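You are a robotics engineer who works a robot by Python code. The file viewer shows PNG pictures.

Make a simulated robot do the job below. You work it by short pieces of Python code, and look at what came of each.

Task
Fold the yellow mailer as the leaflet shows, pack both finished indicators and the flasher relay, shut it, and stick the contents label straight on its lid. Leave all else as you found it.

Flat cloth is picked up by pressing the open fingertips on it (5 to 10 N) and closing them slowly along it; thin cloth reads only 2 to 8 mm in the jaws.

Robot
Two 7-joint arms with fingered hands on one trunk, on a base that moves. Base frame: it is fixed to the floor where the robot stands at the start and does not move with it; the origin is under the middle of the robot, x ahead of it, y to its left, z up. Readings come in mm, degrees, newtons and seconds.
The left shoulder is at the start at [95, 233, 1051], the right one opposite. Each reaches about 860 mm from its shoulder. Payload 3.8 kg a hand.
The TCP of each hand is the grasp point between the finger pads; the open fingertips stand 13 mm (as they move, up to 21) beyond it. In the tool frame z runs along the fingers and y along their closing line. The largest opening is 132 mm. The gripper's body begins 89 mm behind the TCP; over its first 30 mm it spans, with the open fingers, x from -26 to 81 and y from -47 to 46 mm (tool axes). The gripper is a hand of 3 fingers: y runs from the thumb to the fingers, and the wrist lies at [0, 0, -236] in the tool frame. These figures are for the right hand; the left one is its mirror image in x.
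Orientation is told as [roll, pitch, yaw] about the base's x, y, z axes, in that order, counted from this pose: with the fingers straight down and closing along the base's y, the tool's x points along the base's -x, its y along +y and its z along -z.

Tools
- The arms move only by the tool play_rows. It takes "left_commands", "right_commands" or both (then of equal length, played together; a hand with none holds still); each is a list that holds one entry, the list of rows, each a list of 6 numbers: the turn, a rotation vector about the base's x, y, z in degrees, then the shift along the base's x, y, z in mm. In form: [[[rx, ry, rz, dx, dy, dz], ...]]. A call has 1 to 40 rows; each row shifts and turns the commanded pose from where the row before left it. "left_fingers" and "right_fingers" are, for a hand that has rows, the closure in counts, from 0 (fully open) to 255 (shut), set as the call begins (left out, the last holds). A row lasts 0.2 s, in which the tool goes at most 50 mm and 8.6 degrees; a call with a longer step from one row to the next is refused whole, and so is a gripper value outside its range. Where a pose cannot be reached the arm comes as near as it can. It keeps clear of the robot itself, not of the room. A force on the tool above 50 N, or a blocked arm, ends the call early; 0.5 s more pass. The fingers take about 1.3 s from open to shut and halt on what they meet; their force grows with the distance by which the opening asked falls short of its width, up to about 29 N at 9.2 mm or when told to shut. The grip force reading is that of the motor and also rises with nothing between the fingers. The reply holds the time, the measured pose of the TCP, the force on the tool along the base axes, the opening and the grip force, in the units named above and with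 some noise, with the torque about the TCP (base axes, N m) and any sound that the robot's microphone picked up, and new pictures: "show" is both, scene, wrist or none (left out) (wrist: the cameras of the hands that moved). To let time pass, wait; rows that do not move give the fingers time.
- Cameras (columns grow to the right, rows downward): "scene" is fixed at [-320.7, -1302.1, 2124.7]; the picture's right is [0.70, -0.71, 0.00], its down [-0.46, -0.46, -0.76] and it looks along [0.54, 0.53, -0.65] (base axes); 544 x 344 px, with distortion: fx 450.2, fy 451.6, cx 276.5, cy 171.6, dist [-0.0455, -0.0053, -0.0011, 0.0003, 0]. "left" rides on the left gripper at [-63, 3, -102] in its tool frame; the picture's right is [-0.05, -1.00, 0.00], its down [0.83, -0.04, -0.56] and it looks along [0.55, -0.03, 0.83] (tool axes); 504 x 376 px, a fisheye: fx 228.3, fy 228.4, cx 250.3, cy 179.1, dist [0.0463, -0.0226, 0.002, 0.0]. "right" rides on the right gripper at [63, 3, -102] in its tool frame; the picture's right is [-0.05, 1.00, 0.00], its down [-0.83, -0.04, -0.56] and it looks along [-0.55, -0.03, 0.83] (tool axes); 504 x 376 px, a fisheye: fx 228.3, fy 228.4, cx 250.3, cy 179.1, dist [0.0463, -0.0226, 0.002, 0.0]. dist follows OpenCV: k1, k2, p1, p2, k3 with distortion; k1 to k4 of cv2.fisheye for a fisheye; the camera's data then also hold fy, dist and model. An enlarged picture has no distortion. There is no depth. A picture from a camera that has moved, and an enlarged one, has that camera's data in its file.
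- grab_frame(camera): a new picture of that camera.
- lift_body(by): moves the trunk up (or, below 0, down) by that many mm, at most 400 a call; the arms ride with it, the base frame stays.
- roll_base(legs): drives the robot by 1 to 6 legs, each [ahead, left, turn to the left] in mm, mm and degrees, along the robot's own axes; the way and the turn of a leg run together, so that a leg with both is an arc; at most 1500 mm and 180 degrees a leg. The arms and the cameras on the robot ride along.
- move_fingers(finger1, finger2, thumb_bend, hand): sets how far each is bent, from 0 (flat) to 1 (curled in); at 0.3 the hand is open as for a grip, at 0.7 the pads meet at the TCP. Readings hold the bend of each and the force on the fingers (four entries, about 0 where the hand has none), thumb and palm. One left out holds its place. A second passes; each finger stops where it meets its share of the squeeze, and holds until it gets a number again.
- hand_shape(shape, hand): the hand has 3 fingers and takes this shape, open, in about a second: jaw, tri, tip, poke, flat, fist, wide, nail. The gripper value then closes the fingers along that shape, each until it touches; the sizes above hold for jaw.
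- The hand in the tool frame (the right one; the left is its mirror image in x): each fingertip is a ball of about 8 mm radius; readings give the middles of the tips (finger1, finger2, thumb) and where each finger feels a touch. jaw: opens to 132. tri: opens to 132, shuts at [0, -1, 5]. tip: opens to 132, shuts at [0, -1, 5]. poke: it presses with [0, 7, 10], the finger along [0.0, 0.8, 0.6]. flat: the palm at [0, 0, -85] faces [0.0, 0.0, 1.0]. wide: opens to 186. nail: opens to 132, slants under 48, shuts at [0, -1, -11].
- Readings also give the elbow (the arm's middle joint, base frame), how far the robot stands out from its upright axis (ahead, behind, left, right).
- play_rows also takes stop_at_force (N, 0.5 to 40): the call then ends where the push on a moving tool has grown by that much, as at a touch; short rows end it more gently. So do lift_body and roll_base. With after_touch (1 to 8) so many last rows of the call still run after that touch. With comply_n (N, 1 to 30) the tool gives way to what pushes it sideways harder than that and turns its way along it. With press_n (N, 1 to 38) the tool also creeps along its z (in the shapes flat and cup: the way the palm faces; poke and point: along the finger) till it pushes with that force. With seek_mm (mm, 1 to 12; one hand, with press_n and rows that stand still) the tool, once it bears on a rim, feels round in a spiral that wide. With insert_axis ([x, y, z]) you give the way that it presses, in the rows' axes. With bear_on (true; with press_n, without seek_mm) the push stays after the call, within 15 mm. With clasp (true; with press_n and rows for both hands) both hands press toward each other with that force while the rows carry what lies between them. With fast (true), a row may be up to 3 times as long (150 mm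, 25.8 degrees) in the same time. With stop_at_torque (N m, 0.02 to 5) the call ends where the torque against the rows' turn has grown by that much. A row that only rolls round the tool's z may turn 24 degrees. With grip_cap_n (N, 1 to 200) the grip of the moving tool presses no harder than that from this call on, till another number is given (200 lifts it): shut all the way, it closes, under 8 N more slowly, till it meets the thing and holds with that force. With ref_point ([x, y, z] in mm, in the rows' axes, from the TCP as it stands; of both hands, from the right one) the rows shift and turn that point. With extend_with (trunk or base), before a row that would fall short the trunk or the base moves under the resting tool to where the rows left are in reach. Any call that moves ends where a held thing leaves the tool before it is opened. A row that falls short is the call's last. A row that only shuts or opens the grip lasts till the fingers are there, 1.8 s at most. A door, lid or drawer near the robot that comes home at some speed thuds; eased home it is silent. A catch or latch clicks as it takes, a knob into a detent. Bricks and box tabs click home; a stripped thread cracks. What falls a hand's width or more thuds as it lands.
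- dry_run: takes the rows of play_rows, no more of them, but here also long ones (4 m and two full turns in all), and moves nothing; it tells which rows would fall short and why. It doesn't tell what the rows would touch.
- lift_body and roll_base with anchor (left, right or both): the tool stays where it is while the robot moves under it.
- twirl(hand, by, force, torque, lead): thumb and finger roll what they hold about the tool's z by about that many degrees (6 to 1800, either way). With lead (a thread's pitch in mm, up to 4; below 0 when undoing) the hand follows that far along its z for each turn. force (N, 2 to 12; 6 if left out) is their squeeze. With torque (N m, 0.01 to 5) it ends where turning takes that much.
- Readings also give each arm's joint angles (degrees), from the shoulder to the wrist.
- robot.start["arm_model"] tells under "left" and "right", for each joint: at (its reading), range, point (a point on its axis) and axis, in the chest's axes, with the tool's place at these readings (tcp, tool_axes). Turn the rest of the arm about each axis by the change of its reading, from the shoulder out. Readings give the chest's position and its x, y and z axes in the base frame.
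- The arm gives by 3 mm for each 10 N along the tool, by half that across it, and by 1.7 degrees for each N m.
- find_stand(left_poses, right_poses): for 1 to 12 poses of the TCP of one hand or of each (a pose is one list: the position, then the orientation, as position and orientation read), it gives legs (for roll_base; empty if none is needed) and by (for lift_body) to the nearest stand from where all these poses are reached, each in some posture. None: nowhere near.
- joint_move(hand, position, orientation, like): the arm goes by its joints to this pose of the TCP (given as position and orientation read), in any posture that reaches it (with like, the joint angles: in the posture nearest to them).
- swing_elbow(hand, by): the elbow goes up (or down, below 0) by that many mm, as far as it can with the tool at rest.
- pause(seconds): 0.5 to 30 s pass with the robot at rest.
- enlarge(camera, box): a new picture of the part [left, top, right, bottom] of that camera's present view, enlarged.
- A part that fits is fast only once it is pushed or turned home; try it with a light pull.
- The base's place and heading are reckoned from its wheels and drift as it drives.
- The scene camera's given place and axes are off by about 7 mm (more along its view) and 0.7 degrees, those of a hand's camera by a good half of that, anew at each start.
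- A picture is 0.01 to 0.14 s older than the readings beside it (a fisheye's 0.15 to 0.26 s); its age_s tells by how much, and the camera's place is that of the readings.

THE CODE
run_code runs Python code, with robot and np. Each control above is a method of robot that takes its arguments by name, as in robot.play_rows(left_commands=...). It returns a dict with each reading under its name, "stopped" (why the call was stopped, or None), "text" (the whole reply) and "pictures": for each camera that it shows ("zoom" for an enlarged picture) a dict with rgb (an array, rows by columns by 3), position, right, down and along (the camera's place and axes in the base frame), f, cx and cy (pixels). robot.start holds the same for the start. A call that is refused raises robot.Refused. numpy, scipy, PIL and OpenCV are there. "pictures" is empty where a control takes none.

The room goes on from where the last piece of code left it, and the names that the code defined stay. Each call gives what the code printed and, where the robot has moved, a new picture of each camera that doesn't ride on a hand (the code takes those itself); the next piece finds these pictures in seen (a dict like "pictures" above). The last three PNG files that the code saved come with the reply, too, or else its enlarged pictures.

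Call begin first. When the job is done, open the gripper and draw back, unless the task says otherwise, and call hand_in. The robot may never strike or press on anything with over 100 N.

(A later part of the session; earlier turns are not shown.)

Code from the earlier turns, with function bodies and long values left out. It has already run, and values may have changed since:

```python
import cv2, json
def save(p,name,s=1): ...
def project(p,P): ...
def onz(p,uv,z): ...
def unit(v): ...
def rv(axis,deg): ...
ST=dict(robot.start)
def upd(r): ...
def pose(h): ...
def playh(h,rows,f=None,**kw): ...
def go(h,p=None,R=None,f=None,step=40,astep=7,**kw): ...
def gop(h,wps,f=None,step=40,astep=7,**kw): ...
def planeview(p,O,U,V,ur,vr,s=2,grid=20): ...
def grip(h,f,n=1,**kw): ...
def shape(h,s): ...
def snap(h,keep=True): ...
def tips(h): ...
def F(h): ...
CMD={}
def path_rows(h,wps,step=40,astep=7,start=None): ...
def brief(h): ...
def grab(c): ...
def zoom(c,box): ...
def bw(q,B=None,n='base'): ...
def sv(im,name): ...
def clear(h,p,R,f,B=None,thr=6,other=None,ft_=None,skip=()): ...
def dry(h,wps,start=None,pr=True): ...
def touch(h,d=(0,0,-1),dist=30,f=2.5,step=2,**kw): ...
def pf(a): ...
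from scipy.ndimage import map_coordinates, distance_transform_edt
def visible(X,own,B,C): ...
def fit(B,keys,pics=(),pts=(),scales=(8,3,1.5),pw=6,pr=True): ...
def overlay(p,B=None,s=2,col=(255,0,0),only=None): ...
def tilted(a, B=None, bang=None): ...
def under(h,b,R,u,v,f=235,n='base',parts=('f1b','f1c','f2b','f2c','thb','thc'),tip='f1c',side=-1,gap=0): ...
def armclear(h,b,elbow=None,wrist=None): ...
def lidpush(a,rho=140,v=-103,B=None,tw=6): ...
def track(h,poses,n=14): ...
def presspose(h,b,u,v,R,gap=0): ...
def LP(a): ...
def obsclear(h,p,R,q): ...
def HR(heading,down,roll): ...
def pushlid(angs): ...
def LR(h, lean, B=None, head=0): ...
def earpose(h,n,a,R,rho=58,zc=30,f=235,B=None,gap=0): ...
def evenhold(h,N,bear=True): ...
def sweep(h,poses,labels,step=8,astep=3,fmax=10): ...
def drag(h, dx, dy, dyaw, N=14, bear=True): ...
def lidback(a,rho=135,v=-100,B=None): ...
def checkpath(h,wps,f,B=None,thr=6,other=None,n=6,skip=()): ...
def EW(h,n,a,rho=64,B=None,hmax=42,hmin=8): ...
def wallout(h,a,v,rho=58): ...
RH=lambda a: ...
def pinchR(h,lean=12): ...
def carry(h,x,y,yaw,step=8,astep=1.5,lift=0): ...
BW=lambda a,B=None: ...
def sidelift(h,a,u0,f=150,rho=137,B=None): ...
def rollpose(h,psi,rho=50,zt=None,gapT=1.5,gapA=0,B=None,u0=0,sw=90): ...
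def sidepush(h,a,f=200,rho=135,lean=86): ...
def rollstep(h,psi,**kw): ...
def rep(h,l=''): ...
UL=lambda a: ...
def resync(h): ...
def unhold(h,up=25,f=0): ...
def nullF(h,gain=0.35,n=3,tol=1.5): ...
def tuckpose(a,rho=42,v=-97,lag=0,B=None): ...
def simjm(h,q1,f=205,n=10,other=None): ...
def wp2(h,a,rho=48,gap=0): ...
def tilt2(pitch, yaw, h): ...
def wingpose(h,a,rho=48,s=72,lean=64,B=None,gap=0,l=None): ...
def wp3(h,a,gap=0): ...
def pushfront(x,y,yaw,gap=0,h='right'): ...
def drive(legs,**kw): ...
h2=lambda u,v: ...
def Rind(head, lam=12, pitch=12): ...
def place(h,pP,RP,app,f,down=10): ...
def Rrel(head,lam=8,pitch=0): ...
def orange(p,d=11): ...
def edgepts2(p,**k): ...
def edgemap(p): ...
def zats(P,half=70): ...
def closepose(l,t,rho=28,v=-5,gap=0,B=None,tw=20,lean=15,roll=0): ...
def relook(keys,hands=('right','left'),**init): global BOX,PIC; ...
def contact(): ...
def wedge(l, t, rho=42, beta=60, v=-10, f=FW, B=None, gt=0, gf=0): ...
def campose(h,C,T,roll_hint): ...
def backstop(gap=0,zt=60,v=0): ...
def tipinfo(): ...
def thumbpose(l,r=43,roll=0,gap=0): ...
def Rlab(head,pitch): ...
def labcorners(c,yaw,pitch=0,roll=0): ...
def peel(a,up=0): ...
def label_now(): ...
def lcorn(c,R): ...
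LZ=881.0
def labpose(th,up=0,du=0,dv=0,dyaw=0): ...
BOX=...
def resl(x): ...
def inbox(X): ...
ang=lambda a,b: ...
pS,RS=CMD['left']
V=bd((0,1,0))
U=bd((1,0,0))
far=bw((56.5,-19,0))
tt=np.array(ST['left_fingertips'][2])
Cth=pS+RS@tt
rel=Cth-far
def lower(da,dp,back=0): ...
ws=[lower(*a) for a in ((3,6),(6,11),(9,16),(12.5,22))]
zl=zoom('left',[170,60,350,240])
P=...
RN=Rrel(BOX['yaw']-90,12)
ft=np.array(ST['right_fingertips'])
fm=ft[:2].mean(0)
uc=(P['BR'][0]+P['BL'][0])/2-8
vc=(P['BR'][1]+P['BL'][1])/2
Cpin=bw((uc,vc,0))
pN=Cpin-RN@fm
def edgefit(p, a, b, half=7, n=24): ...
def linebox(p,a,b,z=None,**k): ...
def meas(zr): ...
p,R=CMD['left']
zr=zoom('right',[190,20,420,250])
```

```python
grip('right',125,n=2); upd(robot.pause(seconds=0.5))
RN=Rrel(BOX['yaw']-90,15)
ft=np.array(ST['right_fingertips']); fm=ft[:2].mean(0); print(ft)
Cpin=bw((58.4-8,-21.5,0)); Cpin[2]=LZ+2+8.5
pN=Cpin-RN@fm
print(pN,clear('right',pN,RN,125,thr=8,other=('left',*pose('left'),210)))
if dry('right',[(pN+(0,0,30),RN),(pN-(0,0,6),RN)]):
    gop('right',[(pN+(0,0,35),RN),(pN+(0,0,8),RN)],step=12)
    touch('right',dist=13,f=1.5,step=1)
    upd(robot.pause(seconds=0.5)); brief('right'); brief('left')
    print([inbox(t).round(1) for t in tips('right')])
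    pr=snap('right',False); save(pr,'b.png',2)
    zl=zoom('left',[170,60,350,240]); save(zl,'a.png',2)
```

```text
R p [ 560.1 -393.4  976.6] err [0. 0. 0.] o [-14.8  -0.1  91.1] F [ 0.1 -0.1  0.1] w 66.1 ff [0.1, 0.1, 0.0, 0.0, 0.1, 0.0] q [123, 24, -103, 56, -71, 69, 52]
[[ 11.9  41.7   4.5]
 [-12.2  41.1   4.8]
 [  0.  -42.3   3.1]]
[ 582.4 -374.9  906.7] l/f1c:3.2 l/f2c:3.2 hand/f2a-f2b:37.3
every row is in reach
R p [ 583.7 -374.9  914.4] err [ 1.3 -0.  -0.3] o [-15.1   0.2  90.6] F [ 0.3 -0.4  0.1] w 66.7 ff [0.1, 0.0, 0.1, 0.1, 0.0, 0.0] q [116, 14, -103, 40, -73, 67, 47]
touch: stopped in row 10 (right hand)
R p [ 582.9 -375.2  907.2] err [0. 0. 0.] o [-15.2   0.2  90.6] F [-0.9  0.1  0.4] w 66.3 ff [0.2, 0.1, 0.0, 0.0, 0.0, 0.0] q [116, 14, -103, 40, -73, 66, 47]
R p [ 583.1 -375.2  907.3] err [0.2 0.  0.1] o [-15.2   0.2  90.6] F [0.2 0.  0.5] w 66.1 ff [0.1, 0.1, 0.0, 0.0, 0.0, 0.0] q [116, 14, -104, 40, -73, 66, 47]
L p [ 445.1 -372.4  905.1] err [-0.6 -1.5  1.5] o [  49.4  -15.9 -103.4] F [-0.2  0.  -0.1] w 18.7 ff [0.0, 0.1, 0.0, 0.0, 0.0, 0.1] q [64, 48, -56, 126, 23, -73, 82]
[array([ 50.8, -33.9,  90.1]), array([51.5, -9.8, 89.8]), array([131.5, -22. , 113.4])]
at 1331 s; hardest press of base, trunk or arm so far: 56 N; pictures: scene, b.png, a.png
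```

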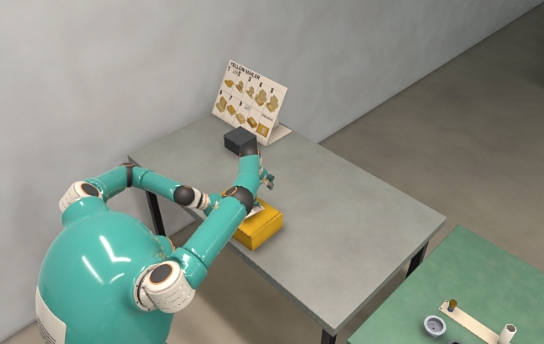

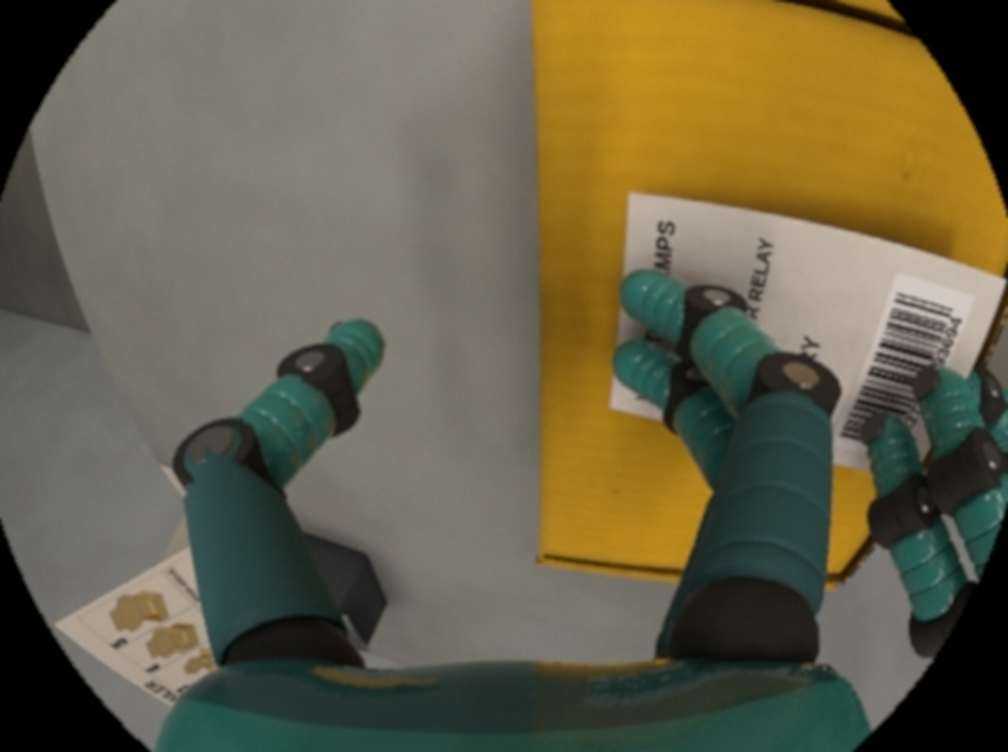

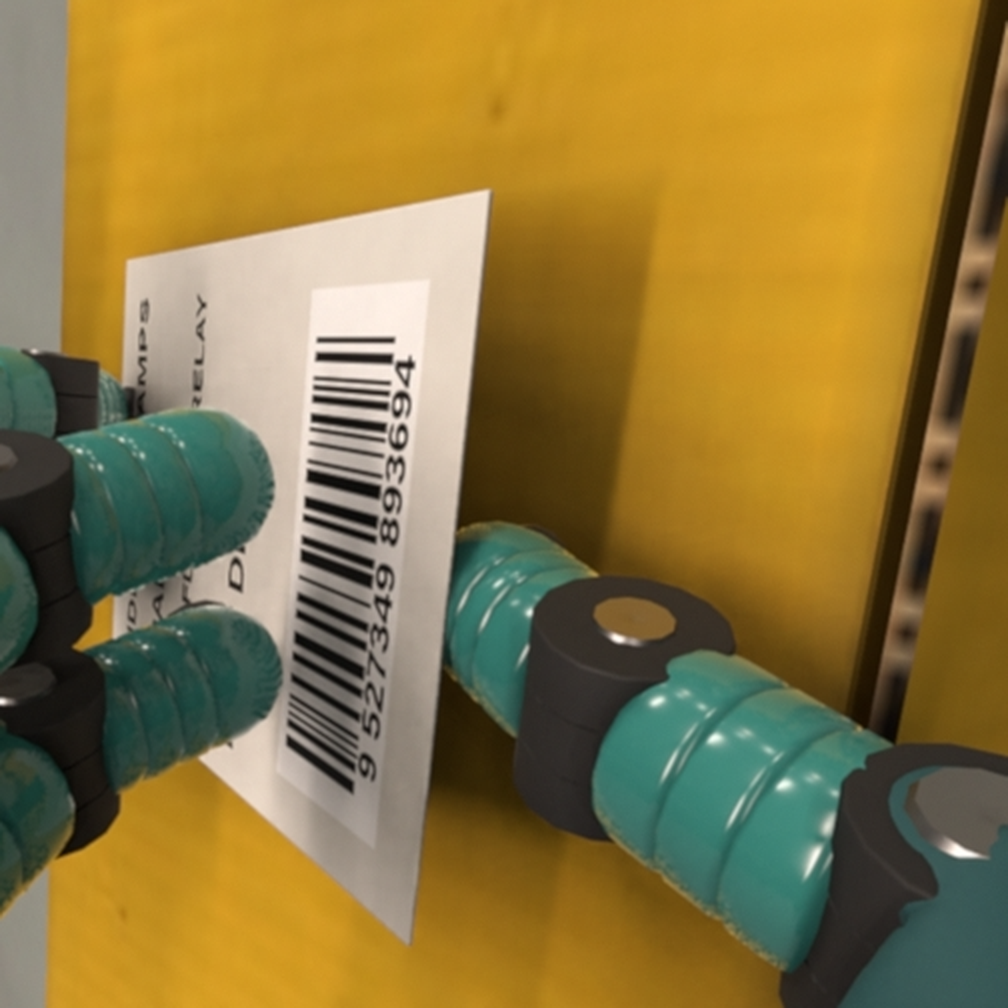

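```python
playh('right',[[0,0,0,0,0,-1]]*3+[[0]*6]*3)
print(F('right'),ST['right_finger forces'],ST['left_finger forces'])
p,R=CMD['left']
playh('left',path_rows('left',[(p-U*6-(0,0,2),R),(p-U*22-(0,0,1),R)],1.5,1)+[[0]*6]*3)
upd(robot.pause(seconds=0.6)); brief('right')
pr=snap('right',False); save(pr,'b.png',2)
zl=zoom('left',[170,60,350,240]); save(zl,'a.png',2)
```

```text
R p [ 583.6 -376.3  906.7] err [ 0.7 -1.1  2.5] o [-15.1   0.3  90.7] F [-0.4  0.6  3.2] w 66.0 ff [2.0, 1.4, 0.0, 0.1, 0.0, 0.0] q [116, 14, -103, 40, -73, 66, 47]
[-0.4  0.6  3.2] [2.0, 1.4, 0.0, 0.1, 0.0, 0.0] [0.0, 0.0, 0.0, 0.0, 0.2, 0.0]
L p [ 422.6 -370.9  903.5] err [-1.1  0.3  0.9] o [  49.4  -15.8 -103.4] F [ 0.1  0.3 -0.1] w 18.7 ff [0.0, 0.0, 0.0, 0.0, 0.1, 0.0] q [63, 48, -56, 130, 21, -76, 83]
R p [ 581.6 -376.7  905.9] err [-1.3 -1.5  1.7] o [-15.1   0.2  90.7] F [-0.5 -0.   1.5] w 67.0 ff [2.0, 0.2, 0.0, 0.0, 0.0, 0.0] q [116, 14, -104, 40, -73, 66, 47]
at 1337 s; hardest press of base, trunk or arm so far: 56 N; pictures: scene, b.png, a.png
```

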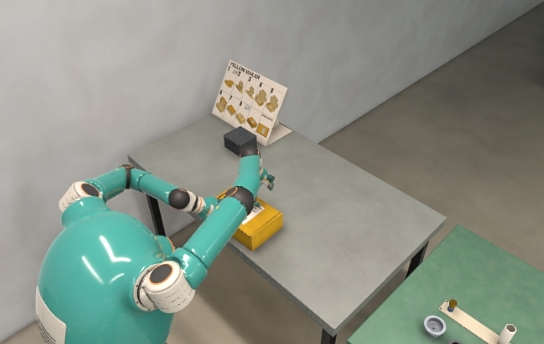

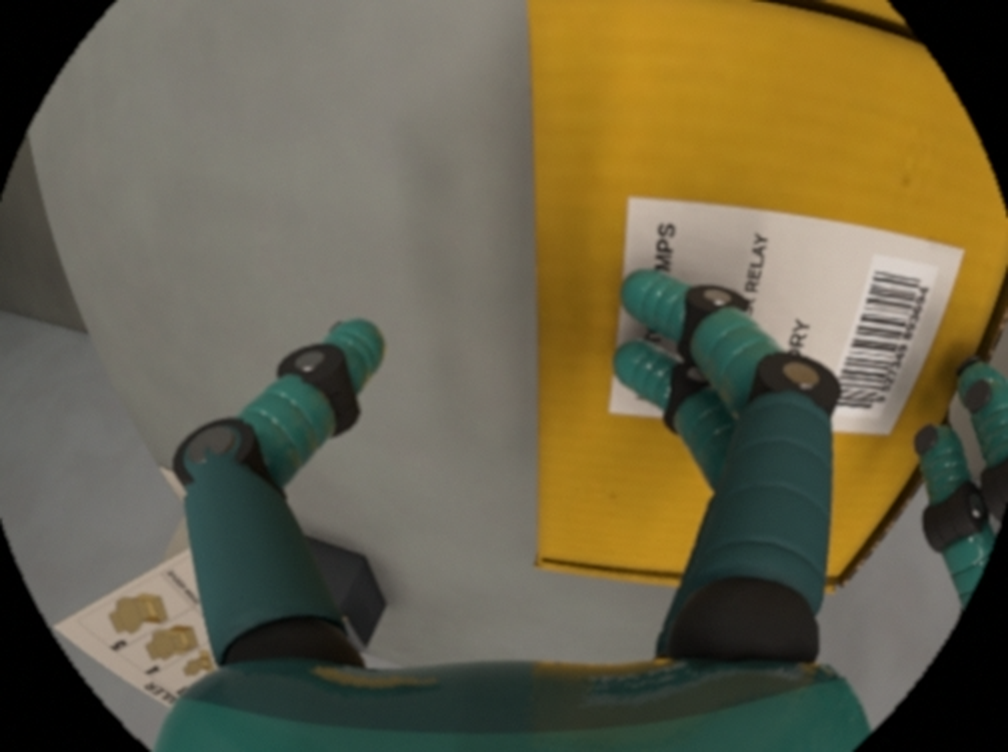

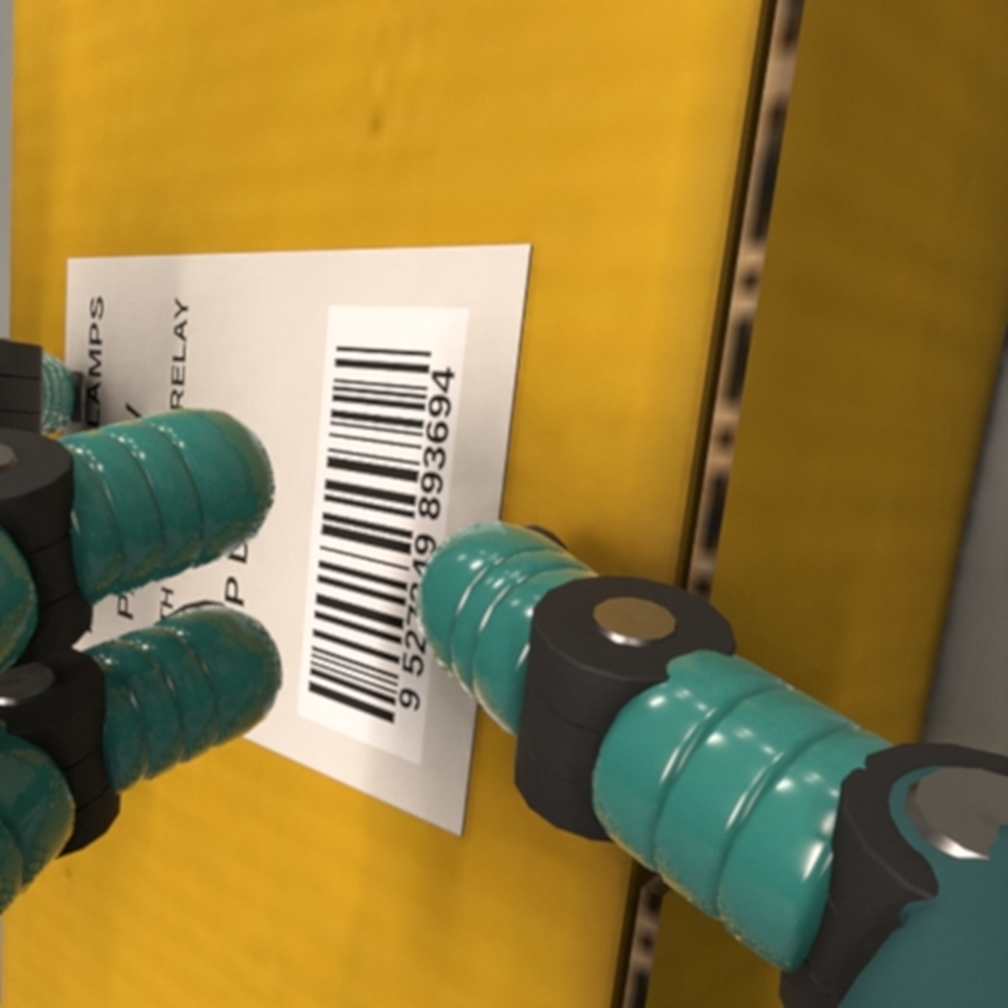

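```python
p,R=CMD['left']
gop('left',[(p+(-5,0,30),R),(p+(10,120,70),R),(np.array([470,-130,990.]),Rlab(-30,50))],step=20)
resync('right'); p,R=CMD['right']
gop('right',[(p+(0,0,8),R)],step=3,quiet=True)
pv=bw((5,-75,215)); RV2=Rrel(BOX['yaw']-90,8,-8)
go('right',p+(-10,0,50),R,f=0,step=15,quiet=True)
if dry('right',[(pv,RV2)]): go('right',pv,RV2)
upd(robot.pause(seconds=0.8))
pr=snap('right',False)
u=project(pr,bw((0,0,79))); zr=zoom('right',[u[0]-100,u[1]-110,u[0]+100,u[1]+90]); save(zr,'b.png',2)
sv(planeview(zr,bw((0,0,79)),-V,U,(-140,140),(-100,100),s=3.5,grid=20),'a.png')
```

```text
L p [ 467.2 -130.5  991. ] err [-2.8 -0.5  1. ] o [  40.1    0.  -120. ] F [-0.1  0.5 -0.2] w 18.7 ff [0.1, 0.1, 0.0, 0.0, 0.1, 0.0] q [63, 92, -43, 118, 83, -49, 19]
every row is in reach
R p [ 501.2 -429.6 1016. ] err [ 2.4 -0.4 -1. ] o [-8.5 -8.1 91.4] F [ 0.4 -0.2  0.2] w 131.9 ff [0.0, 0.0, 0.0, 0.1, 0.1, 0.0] q [125, 41, -97, 76, -66, 69, 55]
at 1346 s; hardest press of base, trunk or arm so far: 56 N; pictures: scene, b.png, a.png
```

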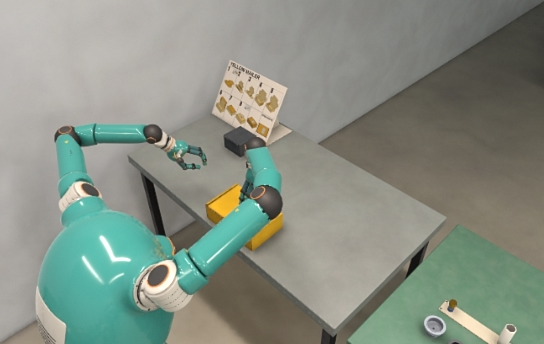

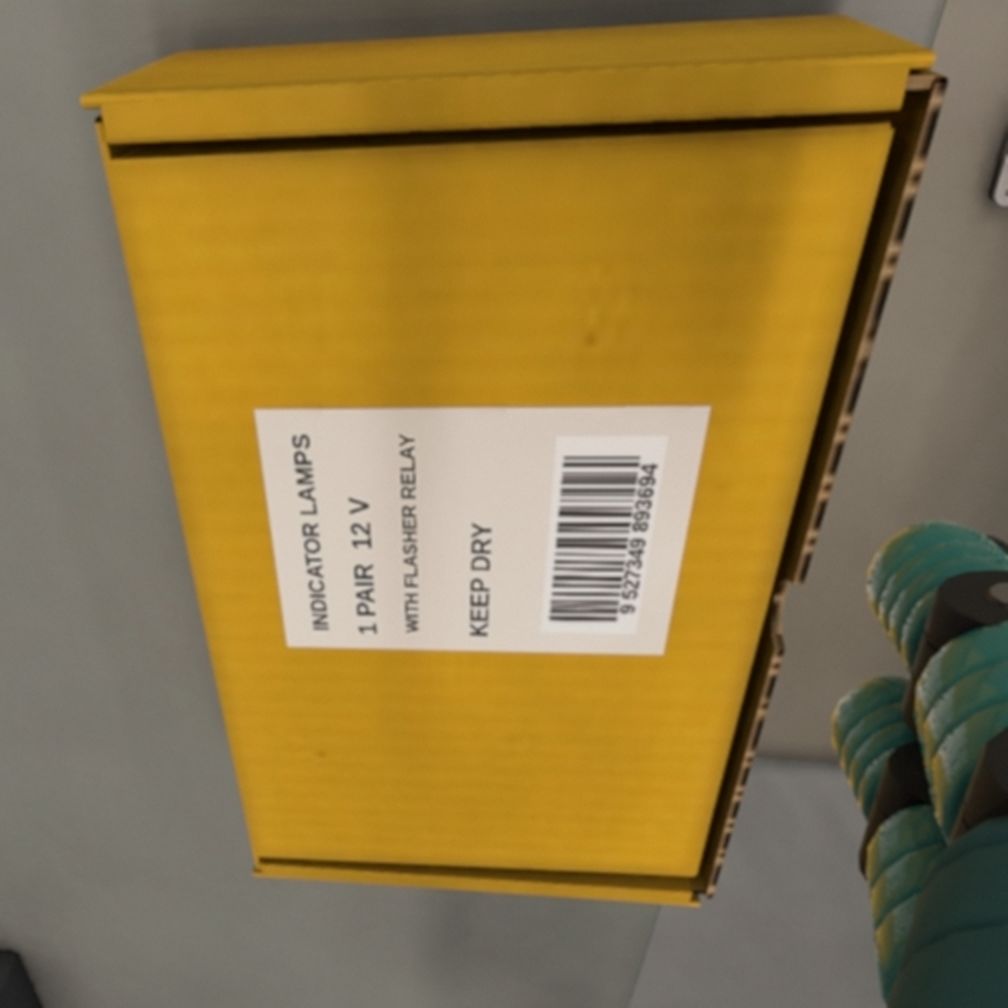

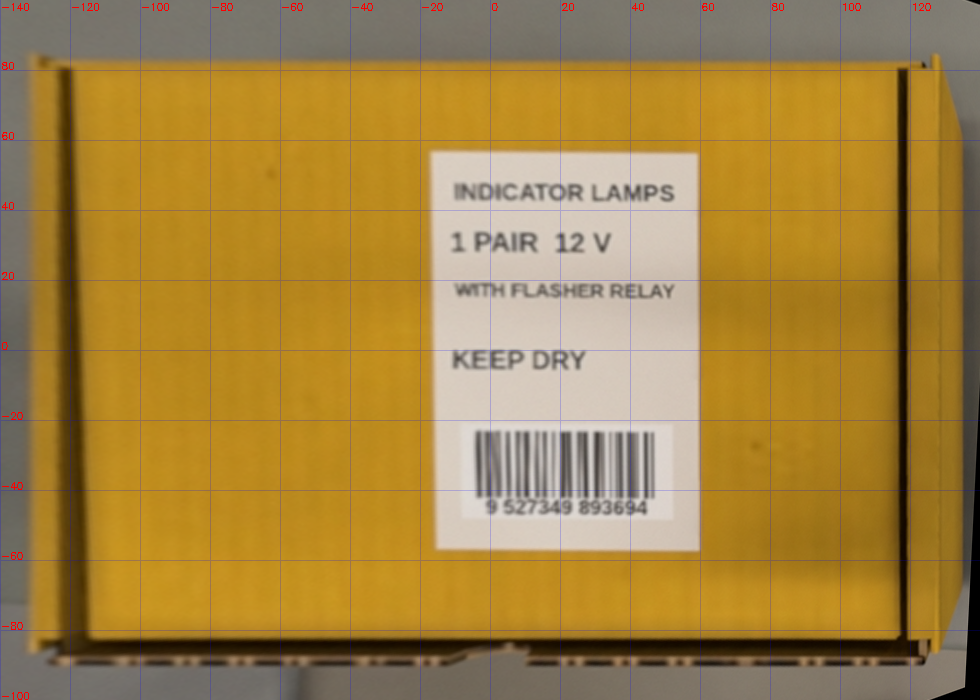

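```python
grip('right',225,n=2); resync('right')
RN=Rrel(BOX['yaw']-90,4,0)
def presslabel(u,v,N=8,rows=9):
    ft=np.array(ST['right_fingertips']); Wd=ft@RN.T; low=Wd[:,2].min()-8.5
    c=bw((u,v,0)); Pt=np.array([c[0]-Wd[:2,0].mean()*0.5,c[1],LZ-low])
    if not dry('right',[(Pt+(0,0,15),RN),(Pt-(0,0,8),RN)],pr=False): print('reach',u,v); return
    gop('right',[(Pt+(0,0,15),RN),(Pt+(0,0,4),RN)],step=20,quiet=True)
    touch('right',dist=12,f=2,step=1.5,quiet=True); z0=pose('right')[0][2]
    r=playh('right',[[0]*6]*rows,press_n=N,quiet=True)
    print((u,v),'F',F('right'),ST['right_finger forces'],'touch z',round(z0+low,1),'gave',round(z0-pose('right')[0][2],1),r.get('heard'))
    playh('right',[[0,0,0,0,0,3]]*2+[[0,0,0,0,0,6]]*2,quiet=True); resync('right')
go('right',bw((0,-21,125)),RN,step=25)
presslabel(0,-21,8)
zs=zats(bw((0,0,70)),50); save(zs,'a.png',2)
```

```text
R p [ 501.1 -429.9 1015.9] err [ 2.3 -0.7 -1.1] o [-8.4 -8.  91.3] F [ 0.   0.1 -0.1] w 15.6 ff [0.0, 0.1, 0.0, 0.0, 0.1, 0.0] q [125, 41, -97, 76, -66, 69, 55]
R p [ 492.9 -373.2  925.8] err [-0.3  2.  -1.2] o [-3.7 -0.3 90.7] F [-0.1  0.   0. ] w 15.8 ff [0.0, 0.0, 0.0, 0.0, 0.0, 0.0] q [120, 23, -101, 62, -68, 72, 57]
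(0, -21) F [-2.1 -0.6  7.4] [6.4, 2.3, 0.0, 0.0, 0.0, 0.0] touch z 880.4 gave -0.2 None
at 1357 s; hardest press of base, trunk or arm so far: 56 N; pictures: scene, a.png
```

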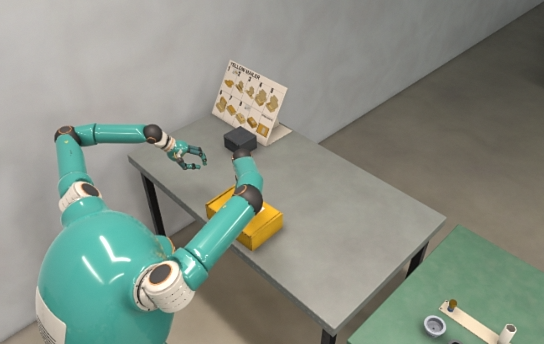

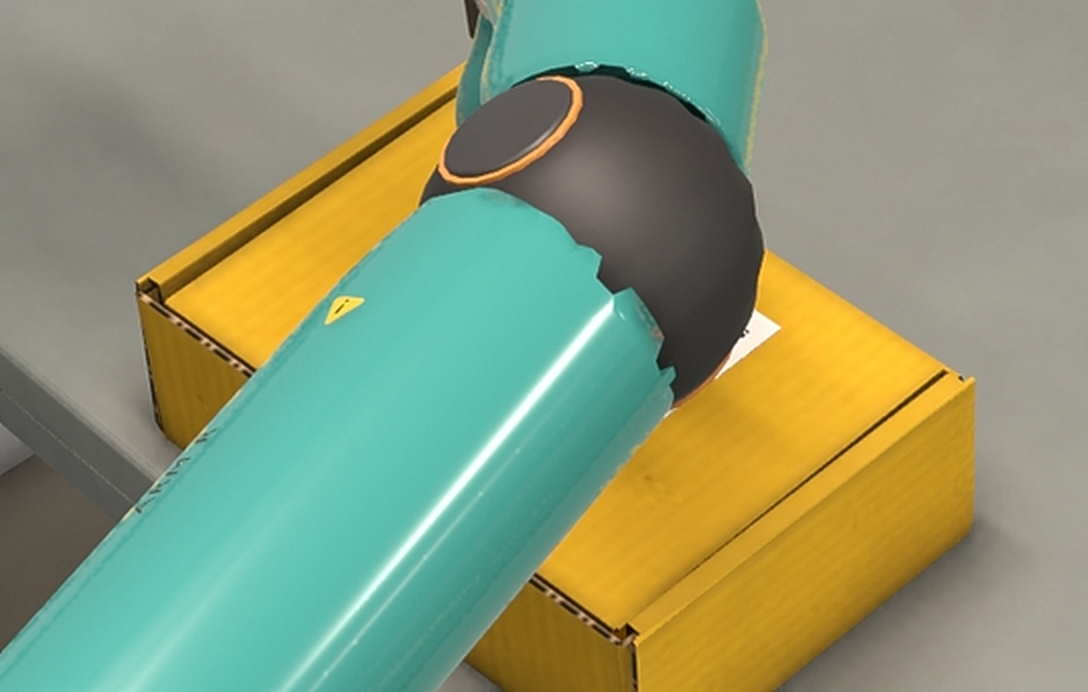

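```python
for u,v in ((46,-1),(46,-41),(5,-41),(5,-1),(-36,-1),(-36,-41)):
    presslabel(u,v,8,rows=8)
presslabel(5,-21,11,rows=11)
go('right',CMD['right'][0]+(0,0,40),None,step=15,quiet=True)
go('right',pv,RV2,f=0)
upd(robot.pause(seconds=0.8))
pr=snap('right',False)
u=project(pr,bw((0,0,79))); zr=zoom('right',[u[0]-100,u[1]-110,u[0]+100,u[1]+90]); save(zr,'b.png',2)
sv(planeview(zr,bw((0,0,79)),-V,U,(-140,140),(-100,100),s=3.5,grid=20),'a.png')
```

```text
(46, -1) F [-1.5 -0.   7.4] [3.0, 5.6, 0.0, 0.0, 0.1, 0.0] touch z 881.1 gave -0.1 None
(46, -41) F [-1.5  0.1  7.2] [6.0, 2.3, 0.1, 0.0, 0.1, 0.0] touch z 880.5 gave 0.5 None
(5, -41) F [-2.  -0.3  7.6] [3.9, 3.6, 0.0, 0.1, 0.1, 0.0] touch z 879.6 gave 0.1 None
(5, -1) F [-1.7 -0.6  7.6] [4.9, 4.2, 0.0, 0.1, 0.0, 0.0] touch z 880.7 gave -0.3 None
(-36, -1) F [-1.6 -0.7  7.3] [4.8, 4.6, 0.0, 0.0, 0.0, 0.0] touch z 879.2 gave 0.1 None
(-36, -41) F [-2.3 -0.6  7.2] [3.5, 5.9, 0.1, 0.1, 0.0, 0.1] touch z 878.1 gave 1.5 None
(5, -21) F [-2.4 -1.5 10.3] [4.4, 6.3, 0.0, 0.0, 0.1, 0.0] touch z 879.6 gave 0.1 None
R p [ 499.6 -427.7 1016. ] err [ 0.8  1.5 -1. ] o [-7.9 -8.1 92. ] F [ 0.7 -0.8 -0.4] w 125.5 ff [0.1, 0.1, 0.1, 0.1, 0.0, 0.0] q [122, 41, -93, 76, -69, 72, 56]
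at 1406 s; hardest press of base, trunk or arm so far: 56 N; pictures: scene, b.png, a.png
```

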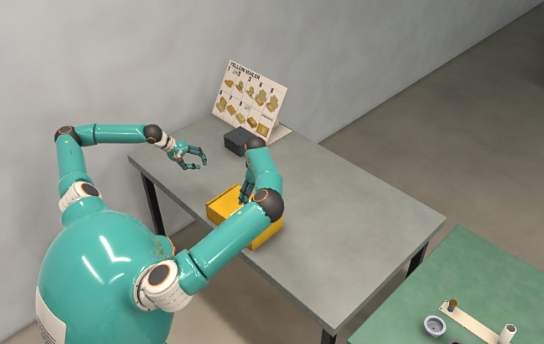

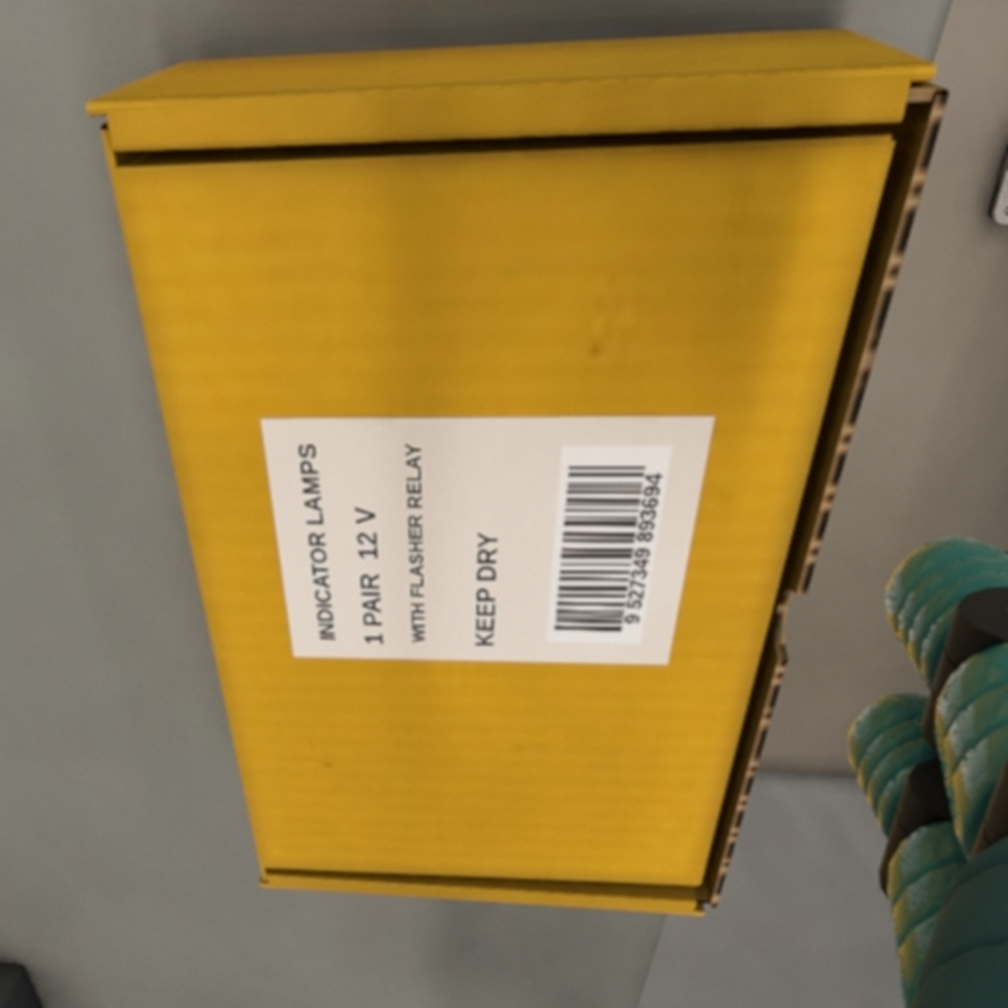

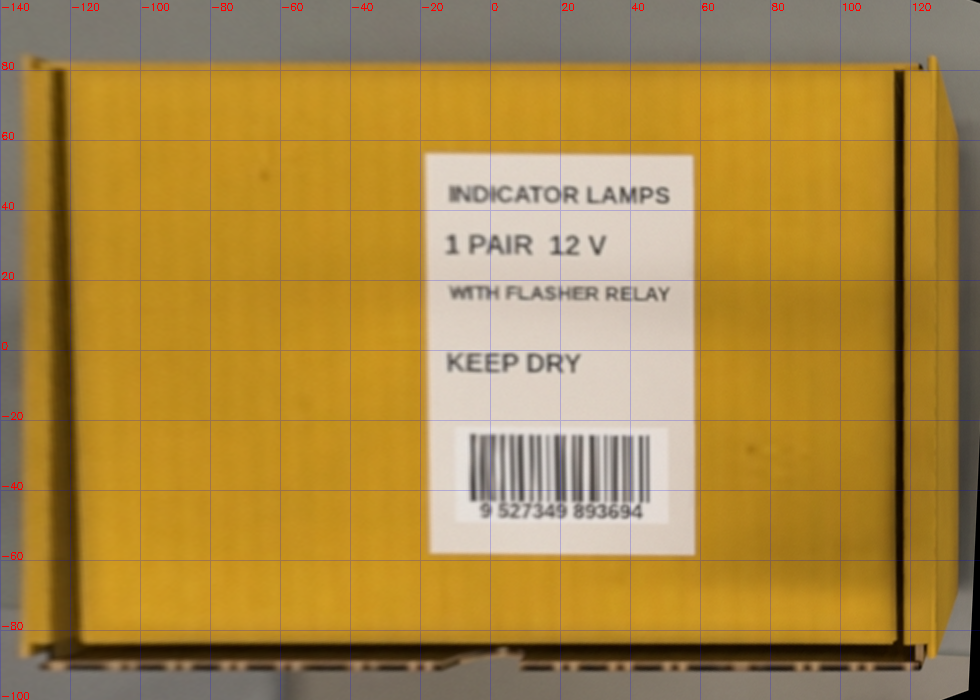

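```python
def labelrel(zr,save_as=None):
    im=planeview(zr,bw((0,0,78)),-V,U,(-140,140),(-100,100),s=4,grid=0).astype(np.float32)
    if save_as: sv(im.astype(np.uint8),save_as)
    hsv=cv2.cvtColor(im.astype(np.uint8),cv2.COLOR_RGB2HSV)
    m=((hsv[...,1]<70)&(hsv[...,2]>165)).astype(np.uint8); m[:, :300]=0; m[:,900:]=0; m[:100]=0; m[700:]=0
    m=cv2.morphologyEx(m,cv2.MORPH_CLOSE,np.ones((15,15),np.uint8))
    c=max(cv2.findContours(m,cv2.RETR_EXTERNAL,cv2.CHAIN_APPROX_NONE)[0],key=cv2.contourArea); (cx,cy),(w,h),a=cv2.minAreaRect(c)
    g=cv2.GaussianBlur(im[...,0],(0,0),1.5)
    slot=np.mean([980+np.argmin(g[r,980:1080]) for r in range(300,500,10)])
    sat=cv2.GaussianBlur(im[...,0]-im[...,2],(0,0),1.5); back=np.mean([30+np.argmax(np.diff(sat[30:110,c_])) for c_ in range(500,800,10)])
    print('label centre: %.1f from right slot, %.1f from back edge; size %.1f x %.1f; angle %.2f; slot at %.1f back at %.1f'%((slot-cx)/4,(cy-back)/4,w/4,h/4,(a+45)%90-45,slot/4-140,100-back/4))
labelrel(zr)
shape('right','wide'); grip('right',25,n=2); upd(robot.pause(seconds=0.5)); resync('right')
RN=Rrel(BOX['yaw']-90,5,0); ft=np.array(ST['right_fingertips']); print(ft)
c=bw((-25,-21,0)); c[2]=LZ-1+8; pT=c-RN@ft[:2].mean(0); print(pT,inbox(pT+RN@ft[2]))
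if dry('right',[(pT+(0,0,30),RN),(pT-(0,0,6),RN),(pT+V*6,RN)]):
    gop('right',[(pT+(0,0,40),RN),(pT+(0,0,7),RN)],step=20)
    touch('right',dist=14,f=1.5,step=1)
    playh('right',[[0,0,0,0,0,-0.7]]*2+[[0]*6]*3)
    for i in range(3):
        playh('right',[list(np.r_[0,0,0,V*1.0])]*2+[[0]*6]*2,quiet=True); print(pose('right')[0],F('right'),ST['right_finger forces'])
    playh('right',[[0,0,0,0,0,3]]*2+[[0,0,0,0,0,10]]*4,quiet=True); resync('right')
    go('right',pv,RV2)
    upd(robot.pause(seconds=0.8)); pr=snap('right',False)
    u=project(pr,bw((0,0,79))); zr=zoom('right',[u[0]-100,u[1]-110,u[0]+100,u[1]+90]); labelrel(zr,'a.png')
```

```text
label centre: 97.4 from right slot, 83.5 from back edge; size 114.9 x 76.3; angle -0.29; slot at 116.9 back at 82.5
R p [ 499.5 -428.1 1016. ] err [ 0.7  1.1 -1. ] o [-7.9 -8.  92. ] F [0.  0.  0.2] w 168.6 ff [0.0, 0.0, 0.0, 0.0, 0.0, 0.0] q [122, 41, -93, 76, -69, 72, 56]
[[ 12.6  90.7  -5.9]
 [-11.5  91.8  -7. ]
 [  0.  -92.6  -7.8]]
[ 559.7 -373.9  889.5] [158.  -20.5 103.4]
every row is in reach
R p [ 559.  -374.3  895.6] err [-0.7 -0.4 -0.9] o [-5.3 -0.2 90.3] F [ 0.4 -0.8  0. ] w 168.1 ff [0.0, 0.1, 0.0, 0.1, 0.1, 0.0] q [112, 9, -96, 27, -71, 77, 39]
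touch: stopped in row 12 (right hand)
R p [ 558.9 -374.4  887.1] err [0. 0. 0.] o [-5.  -0.3 90.3] F [-0.9  0.4  0.7] w 168.1 ff [0.5, 0.4, 0.0, 0.0, 0.0, 0.0] q [111, 8, -96, 26, -72, 77, 38]
R p [ 558.1 -374.8  886.2] err [-0.8 -0.4  0.5] o [-4.9 -0.3 90.2] F [1.2 0.1 2.9] w 170.0 ff [1.6, 1.6, 0.0, 0.0, 0.0, 0.1] q [111, 8, -96, 25, -71, 77, 38]
[ 557.6 -373.8  885.8] [ 0.4 -0.6  2.1] [1.4, 1.0, 0.0, 0.0, 0.0, 0.0]
[ 557.2 -369.5  886.8] [-0.3 -0.7  1.7] [0.9, 0.9, 0.0, 0.0, 0.0, 0.0]
[ 557.6 -369.   887. ] [ 0.2 -0.6  1.7] [1.1, 0.7, 0.0, 0.0, 0.0, 0.1]
R p [ 498.  -428.3 1017.2] err [-0.8  0.9  0.2] o [-8.5 -7.8 92. ] F [-0.8 -0.6  0.7] w 168.7 ff [0.1, 0.0, 0.0, 0.1, 0.0, 0.1] q [122, 42, -92, 77, -71, 72, 57]
label centre: 97.3 from right slot, 83.5 from back edge; size 114.9 x 76.2; angle -0.29; slot at 116.9 back at 82.8
at 1424 s; hardest press of base, trunk or arm so far: 56 N; pictures: scene, a.png
```

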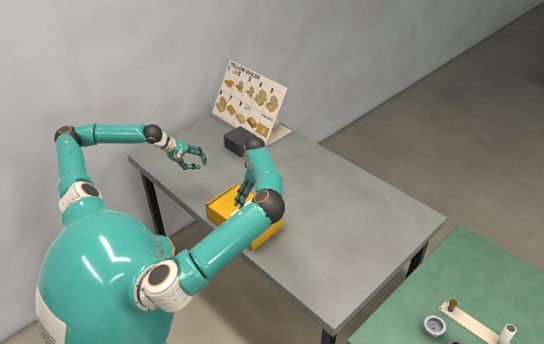

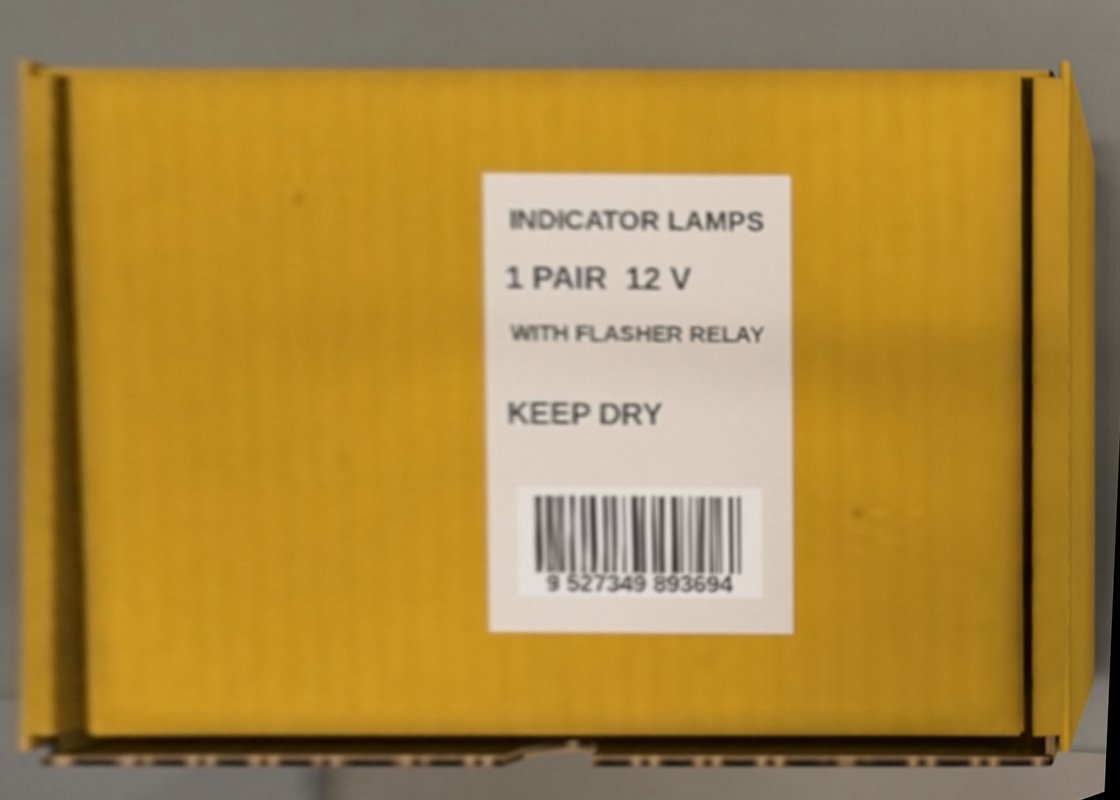

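```python
RN=LR('right',18); ft=np.array(ST['right_fingertips'])
c=bw((0,-15,0)); c[2]=LZ-1+8; pT=c-RN@ft[:2].mean(0); print(pT,inbox(pT+RN@ft[2]),clear('right',pT,RN,-70,thr=15))
w=[(bw((0,-110,200)),LR('right',10,head=-45)),(pT+(0,0,70),RN),(pT+(0,0,7),RN)]
checkpath('right',w,-70,thr=6)
if dry('right',w+[(pT-(0,0,6),RN),(pT+U*6,RN)]):
    gop('right',w[:2],step=25); resync('right'); gop('right',w[2:],step=15)
    touch('right',dist=14,f=1.5,step=1)
    playh('right',[[0,0,0,0,0,-0.7]]*2+[[0]*6]*3)
    for i in range(3):
        playh('right',[list(np.r_[0,0,0,U*1.0])]*2+[[0]*6]*3,quiet=True); print(pose('right')[0],F('right'),ST['right_finger forces'])
    playh('right',[[0,0,0,0,0,3]]*2+[[0,0,0,0,0,15]]*4,quiet=True); resync('right')
    gop('right',[w[0],(pv,RV2)])
    upd(robot.pause(seconds=0.8)); pr=snap('right',False)
    u=project(pr,bw((0,0,79))); zr=zoom('right',[u[0]-100,u[1]-110,u[0]+100,u[1]+90]); labelrel(zr,'a.png')
```

```text
[ 494.7 -453.7  853.4] [   0.6 -190.    30.2] l/f1b:13.3 l/f1c:0.9 l/f2b:13 l/f2c:0.7
every row is in reach
R p [ 493.5 -454.   922.2] err [-1.2 -0.3 -1.2] o [18.2  0.1  0.7] F [-0.4  0.8  0. ] w 168.7 ff [0.0, 0.0, 0.0, 0.0, 0.0, 0.0] q [122, 41, -117, 75, -40, 52, 124]
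R p [ 494.7 -454.   861.7] err [ 0.  -0.3  1.3] o [17.9 -0.1  0.8] F [0.  0.6 0.3] w 168.7 ff [0.0, 0.0, 0.0, 0.1, 0.1, 0.0] q [117, 38, -118, 72, -42, 47, 123]
touch: stopped in row 12 (right hand)
R p [ 496.1 -454.4  852. ] err [0. 0. 0.] o [18.2 -0.1  0.8] F [-0.9  0.2  0.8] w 168.9 ff [0.1, 1.4, 0.0, 0.1, 0.0, 0.0] q [115, 37, -118, 72, -42, 46, 123]
R p [ 494.3 -454.4  851.7] err [-1.8  0.   1.1] o [18.3 -0.1  0.9] F [-0.1 -0.5  2.4] w 168.1 ff [0.5, 1.5, 0.0, 0.0, 0.1, 0.0] q [115, 37, -118, 72, -42, 46, 123]
[ 496.7 -453.9  850.6] [-1.  -0.2  2.6] [0.8, 2.1, 0.1, 0.0, 0.1, 0.0]
[ 498.9 -450.6  850.5] [-1.2  0.2  3.1] [1.1, 2.0, 0.1, 0.0, 0.1, 0.0]
[ 499.5 -453.3  850.6] [-1.6 -0.2  2.8] [1.0, 1.7, 0.0, 0.0, 0.0, 0.0]
R p [ 497.3 -428.  1018. ] err [-1.5  1.2  1. ] o [-8.2 -7.9 91.9] F [ 0.3 -0.3  0.7] w 168.1 ff [0.1, 0.0, 0.0, 0.1, 0.0, 0.0] q [132, 40, -108, 77, -57, 64, 52]
label centre: 97.3 from right slot, 83.5 from back edge; size 114.8 x 76.3; angle -0.20; slot at 118.2 back at 82.7
at 1449 s; hardest press of base, trunk or arm so far: 56 N; pictures: scene, a.png
```

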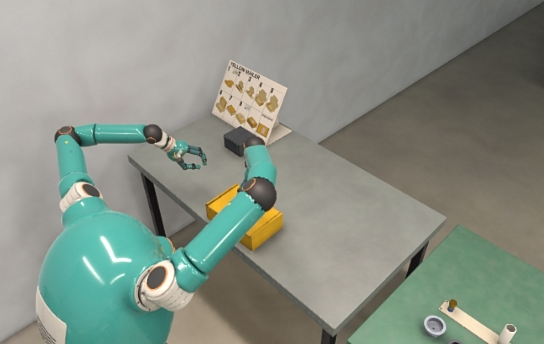

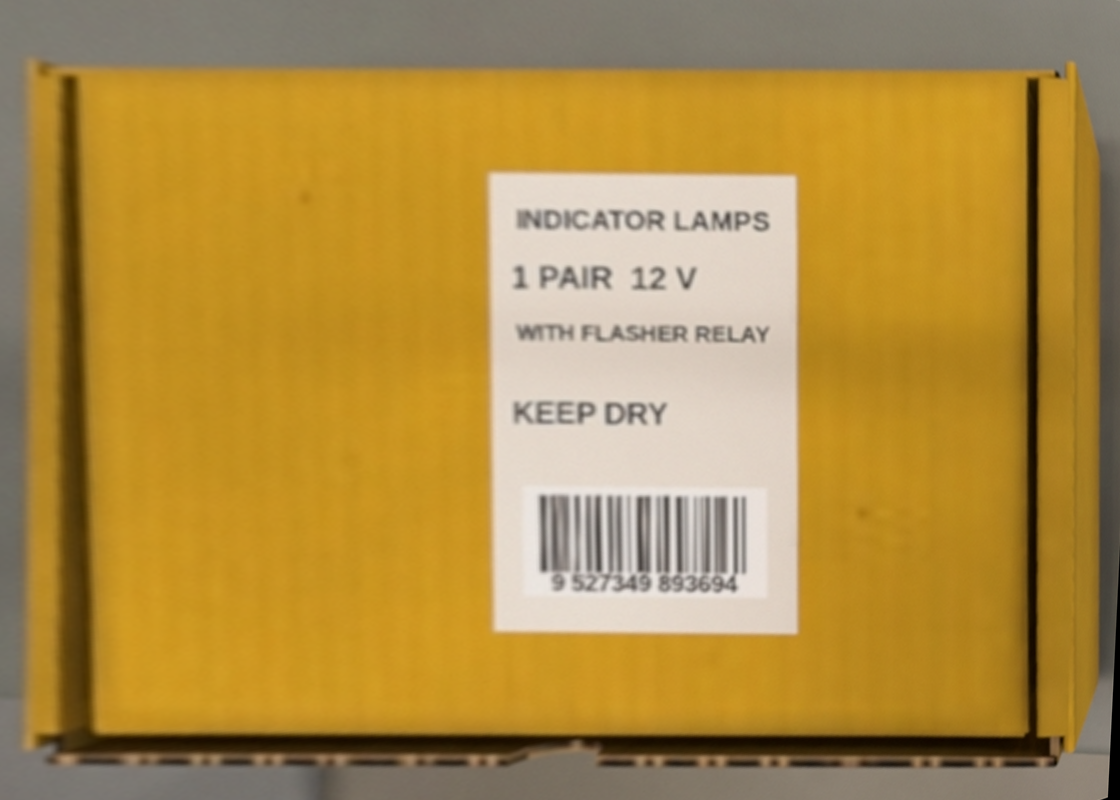

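```python
w=[(np.array([400,-600,1040.]),LR('right',15,head=-45)),(np.array([330,-760,1030.]),LR('right',25))]
if dry('right',w): gop('right',w)
shape('right','jaw'); grip('right',0,n=2)
grip('left',0,n=2)
w=[(np.array([380,-60,1020.]),Rlab(-30,55))]
if dry('left',w): gop('left',w)
upd(robot.pause(seconds=10))
zs=zats(bw((0,0,55)),48); save(zs,'a.png',2)
BF=fit(dict(BOX,t=87),['x','y','yaw','l','b','f','sL','sR'],[zs],scales=(3,1.5))
p=grab('scene'); save(p,'b.png',2)
d=np.abs(p['rgb'].astype(int)-robot.start['pictures']['scene']['rgb'].astype(int)).max(-1)
sv(cv2.resize(np.clip(d*3,0,255).astype(np.uint8)[...,None].repeat(3,-1),None,fx=2,fy=2),'c.png')
print(ST['left_grip_width'], ST['right_grip_width'])
```

```text
every row is in reach
R p [ 328.4 -757.5 1030.7] err [-1.6  2.5  0.7] o [24.9 -0.1  0.6] F [-0.7 -0.2  0.5] w 168.1 ff [0.1, 0.0, 0.1, 0.0, 0.0, 0.0] q [139, 105, -122, 106, -49, 76, 107]
R p [ 328.8 -757.  1030.6] err [-1.2  3.   0.6] o [24.8  0.   0.5] F [ 0.1 -0.1 -0.3] w 131.5 ff [0.0, 0.0, 0.0, 0.1, 0.0, 0.0] q [139, 105, -122, 106, -49, 76, 107]
L p [ 468.6 -129.8  990.8] err [-1.4  0.2  0.8] o [  40.1    0.  -119.9] F [0.1 0.1 0.1] w 131.4 ff [0.0, 0.1, 0.1, 0.0, 0.0, 0.0] q [63, 93, -42, 118, 83, -49, 19]
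every row is in reach
L p [ 378.   -60.9 1020.2] err [-2.  -0.9  0.2] o [  35.1    0.  -119.7] F [-0.6  0.2  0. ] w 131.4 ff [0.1, 0.0, 0.0, 0.1, 0.0, 0.0] q [56, 121, -44, 126, 112, -38, -1]
{'x': 493.0, 'y': -355.1, 'yaw': 1.2, 'l': 94.6, 'b': 90.1, 'f': 88.5, 'sL': 87.4, 'sR': 89.6} median res 0.15, inliers 0.95
131.4 131.5
at 1469 s; hardest press of base, trunk or arm so far: 56 N; pictures: scene, a.png, b.png, c.png
```

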